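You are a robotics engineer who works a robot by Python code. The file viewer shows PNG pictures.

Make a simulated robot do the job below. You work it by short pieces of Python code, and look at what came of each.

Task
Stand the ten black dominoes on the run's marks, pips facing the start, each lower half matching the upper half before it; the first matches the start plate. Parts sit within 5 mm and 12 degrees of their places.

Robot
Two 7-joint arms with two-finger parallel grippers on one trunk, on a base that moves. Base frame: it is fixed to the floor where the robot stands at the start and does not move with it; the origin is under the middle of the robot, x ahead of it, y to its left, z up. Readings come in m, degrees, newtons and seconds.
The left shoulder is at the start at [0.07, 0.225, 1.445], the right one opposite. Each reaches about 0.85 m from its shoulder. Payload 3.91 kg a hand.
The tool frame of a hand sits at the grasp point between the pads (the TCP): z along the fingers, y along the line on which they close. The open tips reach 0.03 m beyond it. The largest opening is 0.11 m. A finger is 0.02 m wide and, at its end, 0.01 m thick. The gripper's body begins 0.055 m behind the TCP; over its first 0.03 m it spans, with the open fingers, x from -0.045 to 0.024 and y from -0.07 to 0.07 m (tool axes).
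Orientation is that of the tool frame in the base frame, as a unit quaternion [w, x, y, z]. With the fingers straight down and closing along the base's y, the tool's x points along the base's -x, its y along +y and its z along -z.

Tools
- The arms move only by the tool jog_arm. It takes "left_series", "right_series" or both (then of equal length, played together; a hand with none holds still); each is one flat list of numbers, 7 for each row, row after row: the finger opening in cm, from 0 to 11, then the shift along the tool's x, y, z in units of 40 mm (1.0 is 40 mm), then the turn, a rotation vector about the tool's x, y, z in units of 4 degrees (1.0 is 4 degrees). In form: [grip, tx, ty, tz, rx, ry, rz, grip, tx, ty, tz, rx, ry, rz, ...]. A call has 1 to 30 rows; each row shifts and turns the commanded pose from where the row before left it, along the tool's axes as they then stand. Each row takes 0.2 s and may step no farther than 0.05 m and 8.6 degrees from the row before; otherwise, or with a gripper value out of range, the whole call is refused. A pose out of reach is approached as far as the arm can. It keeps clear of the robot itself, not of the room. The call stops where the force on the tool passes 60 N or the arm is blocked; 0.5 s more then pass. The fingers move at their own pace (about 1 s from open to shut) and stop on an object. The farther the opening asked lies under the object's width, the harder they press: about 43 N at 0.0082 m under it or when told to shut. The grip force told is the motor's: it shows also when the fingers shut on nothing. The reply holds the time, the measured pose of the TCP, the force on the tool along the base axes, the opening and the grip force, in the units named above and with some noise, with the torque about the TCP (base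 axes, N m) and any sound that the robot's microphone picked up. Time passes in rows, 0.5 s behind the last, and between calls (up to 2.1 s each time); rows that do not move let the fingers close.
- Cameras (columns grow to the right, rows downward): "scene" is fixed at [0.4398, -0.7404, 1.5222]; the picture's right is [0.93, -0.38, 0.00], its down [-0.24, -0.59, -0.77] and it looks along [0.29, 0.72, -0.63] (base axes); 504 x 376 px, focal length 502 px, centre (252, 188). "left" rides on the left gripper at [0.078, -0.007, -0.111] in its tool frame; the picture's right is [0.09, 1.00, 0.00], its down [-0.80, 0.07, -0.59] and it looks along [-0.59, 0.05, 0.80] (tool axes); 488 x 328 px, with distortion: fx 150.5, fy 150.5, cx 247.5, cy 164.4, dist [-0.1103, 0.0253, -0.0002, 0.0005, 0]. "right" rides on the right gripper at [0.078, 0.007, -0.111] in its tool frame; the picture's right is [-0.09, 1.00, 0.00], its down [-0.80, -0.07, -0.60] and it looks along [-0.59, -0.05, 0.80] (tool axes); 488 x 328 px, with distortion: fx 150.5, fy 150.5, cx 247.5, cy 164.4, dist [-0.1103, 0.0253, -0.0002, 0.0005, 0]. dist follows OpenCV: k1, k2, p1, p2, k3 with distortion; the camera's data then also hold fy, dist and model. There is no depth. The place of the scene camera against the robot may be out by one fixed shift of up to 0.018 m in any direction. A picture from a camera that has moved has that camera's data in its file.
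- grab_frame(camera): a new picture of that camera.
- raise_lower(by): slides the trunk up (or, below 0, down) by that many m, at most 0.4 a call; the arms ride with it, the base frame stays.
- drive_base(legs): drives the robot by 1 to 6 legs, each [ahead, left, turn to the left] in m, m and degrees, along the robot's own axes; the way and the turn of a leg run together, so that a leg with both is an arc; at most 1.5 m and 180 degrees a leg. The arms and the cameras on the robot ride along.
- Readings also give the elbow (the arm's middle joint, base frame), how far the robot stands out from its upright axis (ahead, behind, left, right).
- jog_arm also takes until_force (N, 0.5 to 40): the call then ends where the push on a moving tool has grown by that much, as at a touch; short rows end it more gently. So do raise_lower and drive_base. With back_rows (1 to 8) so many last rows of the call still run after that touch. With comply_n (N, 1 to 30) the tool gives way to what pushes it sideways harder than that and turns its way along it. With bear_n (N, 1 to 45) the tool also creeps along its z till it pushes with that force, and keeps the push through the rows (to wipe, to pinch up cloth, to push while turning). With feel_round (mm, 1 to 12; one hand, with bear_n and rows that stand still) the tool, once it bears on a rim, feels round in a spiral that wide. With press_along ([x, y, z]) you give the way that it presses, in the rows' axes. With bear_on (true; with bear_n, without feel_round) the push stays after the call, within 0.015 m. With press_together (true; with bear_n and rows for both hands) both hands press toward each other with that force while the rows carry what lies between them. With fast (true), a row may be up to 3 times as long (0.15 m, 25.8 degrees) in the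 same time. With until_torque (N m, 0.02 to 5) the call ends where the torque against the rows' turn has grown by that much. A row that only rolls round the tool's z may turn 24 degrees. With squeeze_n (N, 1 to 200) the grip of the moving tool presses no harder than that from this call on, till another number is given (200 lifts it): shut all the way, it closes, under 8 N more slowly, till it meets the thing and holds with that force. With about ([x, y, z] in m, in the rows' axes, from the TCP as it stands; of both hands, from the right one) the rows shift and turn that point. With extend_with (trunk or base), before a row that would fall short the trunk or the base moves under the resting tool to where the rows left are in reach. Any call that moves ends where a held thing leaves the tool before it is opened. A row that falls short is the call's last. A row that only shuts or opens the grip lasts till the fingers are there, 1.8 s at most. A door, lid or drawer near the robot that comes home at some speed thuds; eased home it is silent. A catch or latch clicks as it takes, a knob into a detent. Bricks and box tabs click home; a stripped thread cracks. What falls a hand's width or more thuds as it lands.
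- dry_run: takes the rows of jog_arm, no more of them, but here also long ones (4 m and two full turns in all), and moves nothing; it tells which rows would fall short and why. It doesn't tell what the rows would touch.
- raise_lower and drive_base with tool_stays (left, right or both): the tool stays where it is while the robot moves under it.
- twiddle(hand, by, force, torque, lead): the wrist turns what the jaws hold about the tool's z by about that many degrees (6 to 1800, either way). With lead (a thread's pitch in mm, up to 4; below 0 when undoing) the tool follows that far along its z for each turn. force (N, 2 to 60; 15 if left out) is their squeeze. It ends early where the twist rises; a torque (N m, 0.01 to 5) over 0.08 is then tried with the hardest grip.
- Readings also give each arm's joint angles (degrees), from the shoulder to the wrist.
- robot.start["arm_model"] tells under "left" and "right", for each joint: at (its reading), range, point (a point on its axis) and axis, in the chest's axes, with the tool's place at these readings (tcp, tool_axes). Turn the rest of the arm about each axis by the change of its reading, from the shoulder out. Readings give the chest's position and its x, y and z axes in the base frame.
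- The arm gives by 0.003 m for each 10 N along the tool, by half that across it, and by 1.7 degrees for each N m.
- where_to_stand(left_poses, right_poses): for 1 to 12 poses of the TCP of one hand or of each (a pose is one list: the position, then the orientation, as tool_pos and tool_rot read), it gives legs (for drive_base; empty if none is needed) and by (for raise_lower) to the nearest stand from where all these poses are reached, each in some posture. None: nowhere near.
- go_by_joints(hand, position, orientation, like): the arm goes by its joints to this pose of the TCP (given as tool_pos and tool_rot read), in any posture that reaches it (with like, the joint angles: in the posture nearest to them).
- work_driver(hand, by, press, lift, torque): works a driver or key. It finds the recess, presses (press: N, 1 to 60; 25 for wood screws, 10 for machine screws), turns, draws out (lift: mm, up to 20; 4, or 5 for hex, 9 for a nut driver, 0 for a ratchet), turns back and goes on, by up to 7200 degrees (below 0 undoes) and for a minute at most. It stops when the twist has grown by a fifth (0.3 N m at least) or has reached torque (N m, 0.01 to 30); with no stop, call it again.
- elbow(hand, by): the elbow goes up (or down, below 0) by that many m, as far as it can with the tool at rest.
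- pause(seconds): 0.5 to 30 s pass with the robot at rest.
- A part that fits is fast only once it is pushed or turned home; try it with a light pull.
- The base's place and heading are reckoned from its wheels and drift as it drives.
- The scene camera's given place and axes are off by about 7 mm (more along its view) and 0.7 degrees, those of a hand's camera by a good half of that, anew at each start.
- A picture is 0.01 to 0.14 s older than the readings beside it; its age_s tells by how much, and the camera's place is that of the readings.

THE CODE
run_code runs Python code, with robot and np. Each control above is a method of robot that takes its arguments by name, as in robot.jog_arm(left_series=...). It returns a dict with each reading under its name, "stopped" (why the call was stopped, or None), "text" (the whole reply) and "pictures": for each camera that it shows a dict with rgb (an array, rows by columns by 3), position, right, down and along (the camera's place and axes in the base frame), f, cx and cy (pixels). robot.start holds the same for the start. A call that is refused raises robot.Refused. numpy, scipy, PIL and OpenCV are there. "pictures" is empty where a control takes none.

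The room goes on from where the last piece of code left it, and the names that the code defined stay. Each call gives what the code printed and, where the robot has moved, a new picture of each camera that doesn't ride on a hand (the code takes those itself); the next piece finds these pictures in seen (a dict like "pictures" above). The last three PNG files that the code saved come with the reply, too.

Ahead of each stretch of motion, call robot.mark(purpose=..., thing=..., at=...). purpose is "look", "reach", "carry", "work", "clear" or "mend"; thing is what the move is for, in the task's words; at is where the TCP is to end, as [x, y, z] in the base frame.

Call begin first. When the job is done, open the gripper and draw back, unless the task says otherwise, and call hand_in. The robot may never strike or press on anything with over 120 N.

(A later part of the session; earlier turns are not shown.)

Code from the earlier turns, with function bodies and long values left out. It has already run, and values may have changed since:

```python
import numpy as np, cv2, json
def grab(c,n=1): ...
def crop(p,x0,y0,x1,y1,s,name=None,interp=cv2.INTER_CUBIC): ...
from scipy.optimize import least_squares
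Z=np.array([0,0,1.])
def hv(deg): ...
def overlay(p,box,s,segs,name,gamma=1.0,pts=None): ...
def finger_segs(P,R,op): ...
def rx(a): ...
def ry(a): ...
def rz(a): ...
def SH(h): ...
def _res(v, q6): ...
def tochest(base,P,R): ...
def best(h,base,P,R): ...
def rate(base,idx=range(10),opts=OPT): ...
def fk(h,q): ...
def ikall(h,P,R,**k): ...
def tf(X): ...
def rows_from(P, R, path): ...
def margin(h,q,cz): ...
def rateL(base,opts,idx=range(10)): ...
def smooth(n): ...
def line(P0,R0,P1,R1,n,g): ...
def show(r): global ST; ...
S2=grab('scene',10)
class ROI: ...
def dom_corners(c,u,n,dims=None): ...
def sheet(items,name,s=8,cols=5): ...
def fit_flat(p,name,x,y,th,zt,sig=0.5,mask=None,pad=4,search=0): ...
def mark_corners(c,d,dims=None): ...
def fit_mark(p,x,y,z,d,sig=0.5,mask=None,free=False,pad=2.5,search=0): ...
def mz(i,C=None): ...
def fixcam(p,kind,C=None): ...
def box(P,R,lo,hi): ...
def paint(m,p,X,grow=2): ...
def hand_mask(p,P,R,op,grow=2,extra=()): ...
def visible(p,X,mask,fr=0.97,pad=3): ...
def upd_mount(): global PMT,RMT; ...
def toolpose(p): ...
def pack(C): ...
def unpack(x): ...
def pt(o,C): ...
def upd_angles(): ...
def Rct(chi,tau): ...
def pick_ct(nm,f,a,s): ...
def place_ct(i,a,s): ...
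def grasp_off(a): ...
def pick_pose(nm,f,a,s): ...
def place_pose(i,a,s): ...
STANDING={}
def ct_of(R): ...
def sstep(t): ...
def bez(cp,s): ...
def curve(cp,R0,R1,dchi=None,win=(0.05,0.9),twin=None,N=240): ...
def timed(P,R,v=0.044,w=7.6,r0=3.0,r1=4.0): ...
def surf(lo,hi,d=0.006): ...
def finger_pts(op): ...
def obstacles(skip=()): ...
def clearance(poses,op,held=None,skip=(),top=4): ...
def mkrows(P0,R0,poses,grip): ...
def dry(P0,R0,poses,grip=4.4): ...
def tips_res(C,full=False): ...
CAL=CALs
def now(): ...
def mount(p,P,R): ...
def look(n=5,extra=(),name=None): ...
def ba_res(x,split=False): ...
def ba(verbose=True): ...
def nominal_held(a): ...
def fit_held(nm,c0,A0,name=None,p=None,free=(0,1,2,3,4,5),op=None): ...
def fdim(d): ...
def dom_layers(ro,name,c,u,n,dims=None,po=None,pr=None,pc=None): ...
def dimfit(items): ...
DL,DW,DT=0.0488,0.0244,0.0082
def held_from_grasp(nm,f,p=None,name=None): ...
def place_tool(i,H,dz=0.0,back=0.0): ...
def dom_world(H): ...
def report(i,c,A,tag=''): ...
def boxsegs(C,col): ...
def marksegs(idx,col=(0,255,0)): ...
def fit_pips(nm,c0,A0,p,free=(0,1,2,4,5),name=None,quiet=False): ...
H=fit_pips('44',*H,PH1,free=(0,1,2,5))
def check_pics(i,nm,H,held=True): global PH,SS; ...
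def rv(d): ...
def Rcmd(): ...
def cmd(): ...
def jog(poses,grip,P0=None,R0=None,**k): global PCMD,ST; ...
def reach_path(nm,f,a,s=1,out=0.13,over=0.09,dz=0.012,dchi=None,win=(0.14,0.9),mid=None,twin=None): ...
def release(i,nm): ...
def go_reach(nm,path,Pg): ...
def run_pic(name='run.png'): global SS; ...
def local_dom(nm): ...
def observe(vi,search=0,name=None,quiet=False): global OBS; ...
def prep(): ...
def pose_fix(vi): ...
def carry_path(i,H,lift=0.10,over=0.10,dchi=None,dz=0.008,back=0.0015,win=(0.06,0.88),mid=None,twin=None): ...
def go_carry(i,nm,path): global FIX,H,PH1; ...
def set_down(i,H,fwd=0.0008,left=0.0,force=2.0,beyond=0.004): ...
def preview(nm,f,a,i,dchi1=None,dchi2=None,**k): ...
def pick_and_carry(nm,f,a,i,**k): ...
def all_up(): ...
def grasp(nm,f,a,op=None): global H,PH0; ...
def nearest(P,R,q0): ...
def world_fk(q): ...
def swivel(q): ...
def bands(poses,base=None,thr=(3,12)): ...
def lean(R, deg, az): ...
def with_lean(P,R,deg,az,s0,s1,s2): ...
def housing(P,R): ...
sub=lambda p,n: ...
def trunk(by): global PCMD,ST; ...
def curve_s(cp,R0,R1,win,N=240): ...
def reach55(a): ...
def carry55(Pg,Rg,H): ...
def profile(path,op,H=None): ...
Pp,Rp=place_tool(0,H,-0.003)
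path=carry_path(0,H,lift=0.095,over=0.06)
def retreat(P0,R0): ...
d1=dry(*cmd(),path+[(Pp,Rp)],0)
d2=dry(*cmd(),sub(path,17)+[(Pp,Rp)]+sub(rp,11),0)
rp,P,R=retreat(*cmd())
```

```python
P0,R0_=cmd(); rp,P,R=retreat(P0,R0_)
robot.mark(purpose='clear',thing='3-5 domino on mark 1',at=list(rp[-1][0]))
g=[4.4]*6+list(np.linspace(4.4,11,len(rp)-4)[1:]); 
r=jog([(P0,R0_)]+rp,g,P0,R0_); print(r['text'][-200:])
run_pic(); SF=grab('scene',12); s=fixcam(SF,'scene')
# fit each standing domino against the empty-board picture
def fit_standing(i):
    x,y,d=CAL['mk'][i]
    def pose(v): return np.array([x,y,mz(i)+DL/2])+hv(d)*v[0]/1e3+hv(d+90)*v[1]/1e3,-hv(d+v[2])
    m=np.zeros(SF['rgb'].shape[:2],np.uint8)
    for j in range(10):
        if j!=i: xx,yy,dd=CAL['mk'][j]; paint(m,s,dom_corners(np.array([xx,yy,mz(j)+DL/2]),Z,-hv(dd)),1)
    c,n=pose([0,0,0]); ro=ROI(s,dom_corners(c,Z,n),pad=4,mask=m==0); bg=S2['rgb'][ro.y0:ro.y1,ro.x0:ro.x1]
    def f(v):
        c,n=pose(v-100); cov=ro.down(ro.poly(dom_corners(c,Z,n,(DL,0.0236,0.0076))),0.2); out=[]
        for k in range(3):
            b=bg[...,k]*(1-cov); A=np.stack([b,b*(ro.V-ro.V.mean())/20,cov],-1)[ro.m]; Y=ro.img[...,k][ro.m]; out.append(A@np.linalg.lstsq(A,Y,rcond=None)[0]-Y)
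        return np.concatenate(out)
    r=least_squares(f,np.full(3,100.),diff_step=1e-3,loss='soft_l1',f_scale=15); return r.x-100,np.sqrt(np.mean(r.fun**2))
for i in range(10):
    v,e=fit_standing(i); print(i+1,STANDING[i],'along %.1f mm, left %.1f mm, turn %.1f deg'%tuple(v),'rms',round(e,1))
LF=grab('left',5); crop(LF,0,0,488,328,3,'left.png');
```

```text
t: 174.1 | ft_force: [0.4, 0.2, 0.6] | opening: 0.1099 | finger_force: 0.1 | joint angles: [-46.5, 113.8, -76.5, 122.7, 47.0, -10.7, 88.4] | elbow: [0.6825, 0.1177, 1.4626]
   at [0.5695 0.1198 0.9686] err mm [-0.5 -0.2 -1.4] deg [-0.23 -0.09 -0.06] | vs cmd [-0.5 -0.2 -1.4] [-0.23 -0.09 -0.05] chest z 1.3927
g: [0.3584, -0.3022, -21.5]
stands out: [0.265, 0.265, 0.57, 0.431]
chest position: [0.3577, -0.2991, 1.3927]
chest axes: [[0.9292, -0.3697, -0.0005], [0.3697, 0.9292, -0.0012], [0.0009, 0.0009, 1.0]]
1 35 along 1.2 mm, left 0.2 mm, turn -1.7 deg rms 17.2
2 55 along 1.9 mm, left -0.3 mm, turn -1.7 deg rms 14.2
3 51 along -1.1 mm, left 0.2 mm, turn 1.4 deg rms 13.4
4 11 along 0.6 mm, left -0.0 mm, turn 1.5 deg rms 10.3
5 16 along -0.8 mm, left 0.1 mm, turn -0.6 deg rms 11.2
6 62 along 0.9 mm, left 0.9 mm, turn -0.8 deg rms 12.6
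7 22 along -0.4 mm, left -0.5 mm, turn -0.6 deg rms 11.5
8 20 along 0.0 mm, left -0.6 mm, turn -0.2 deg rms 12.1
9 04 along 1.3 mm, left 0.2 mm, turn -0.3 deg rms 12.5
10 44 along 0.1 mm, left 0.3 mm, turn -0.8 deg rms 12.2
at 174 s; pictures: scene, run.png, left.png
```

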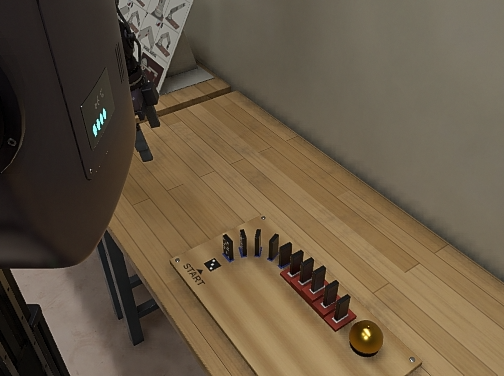

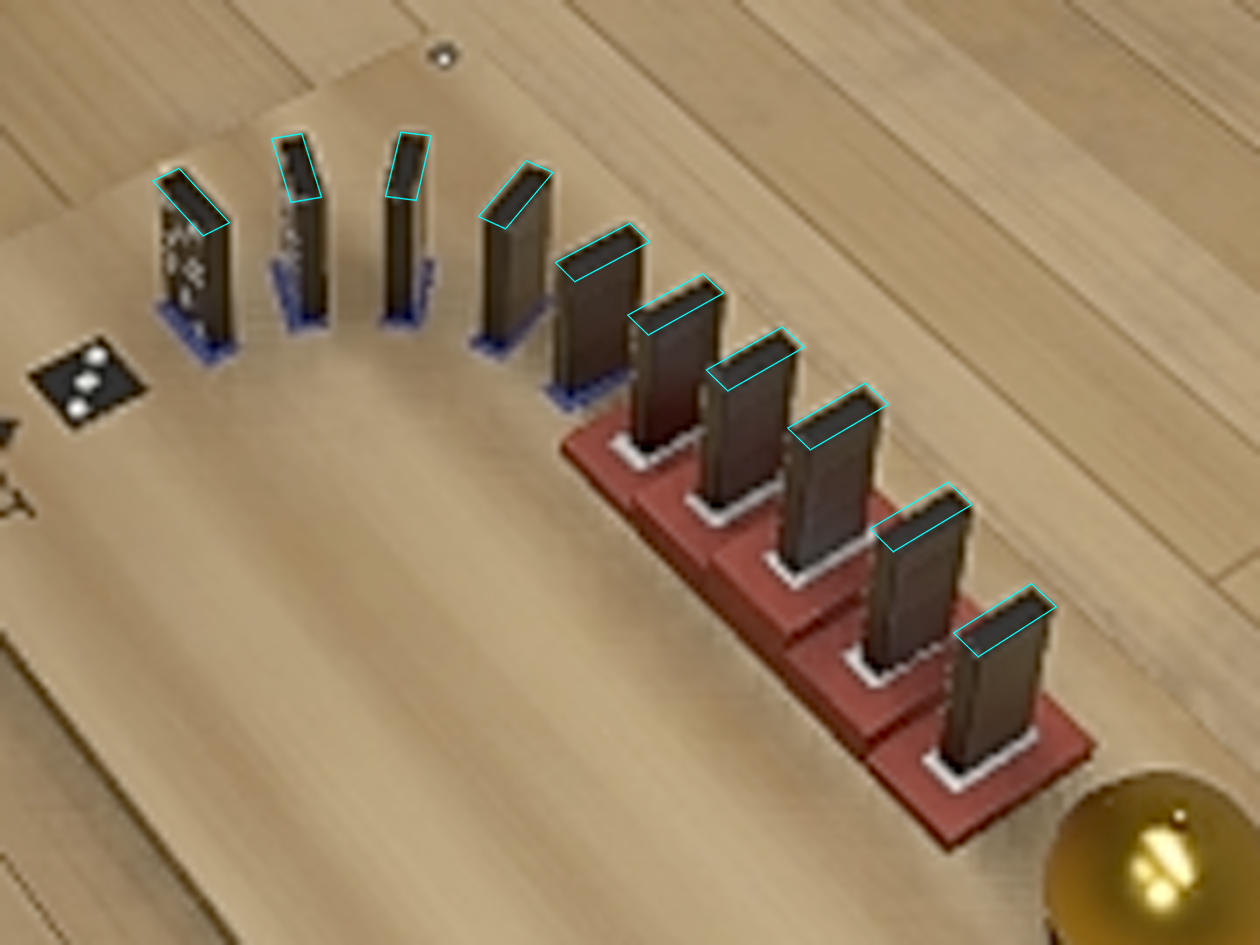

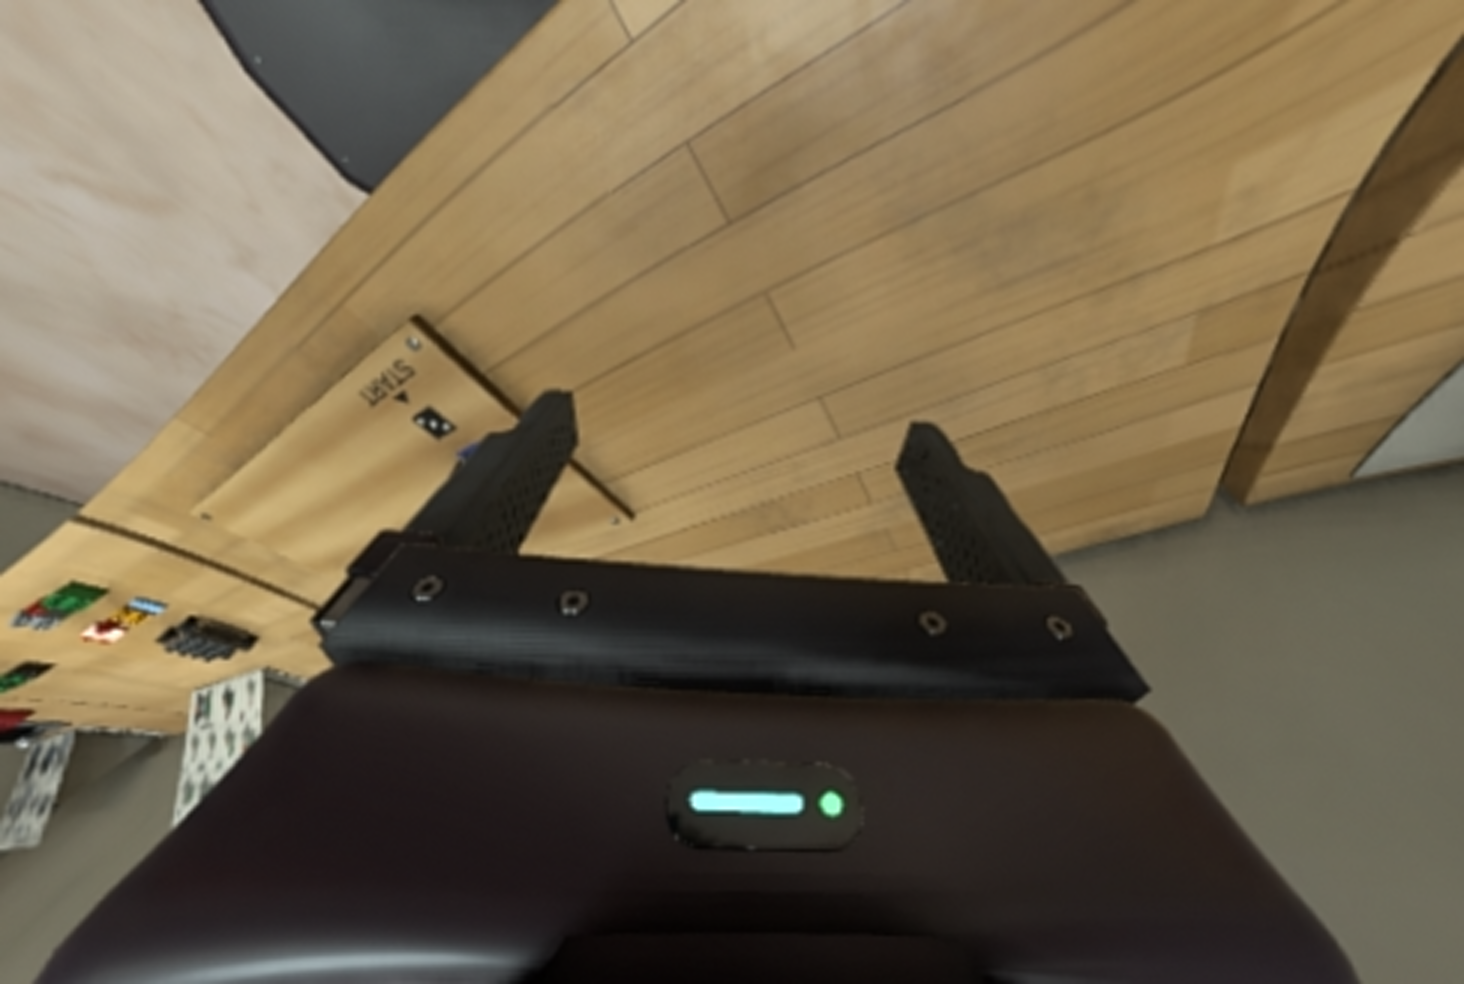

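Request:
hand_in()

```text
Handed in.
```

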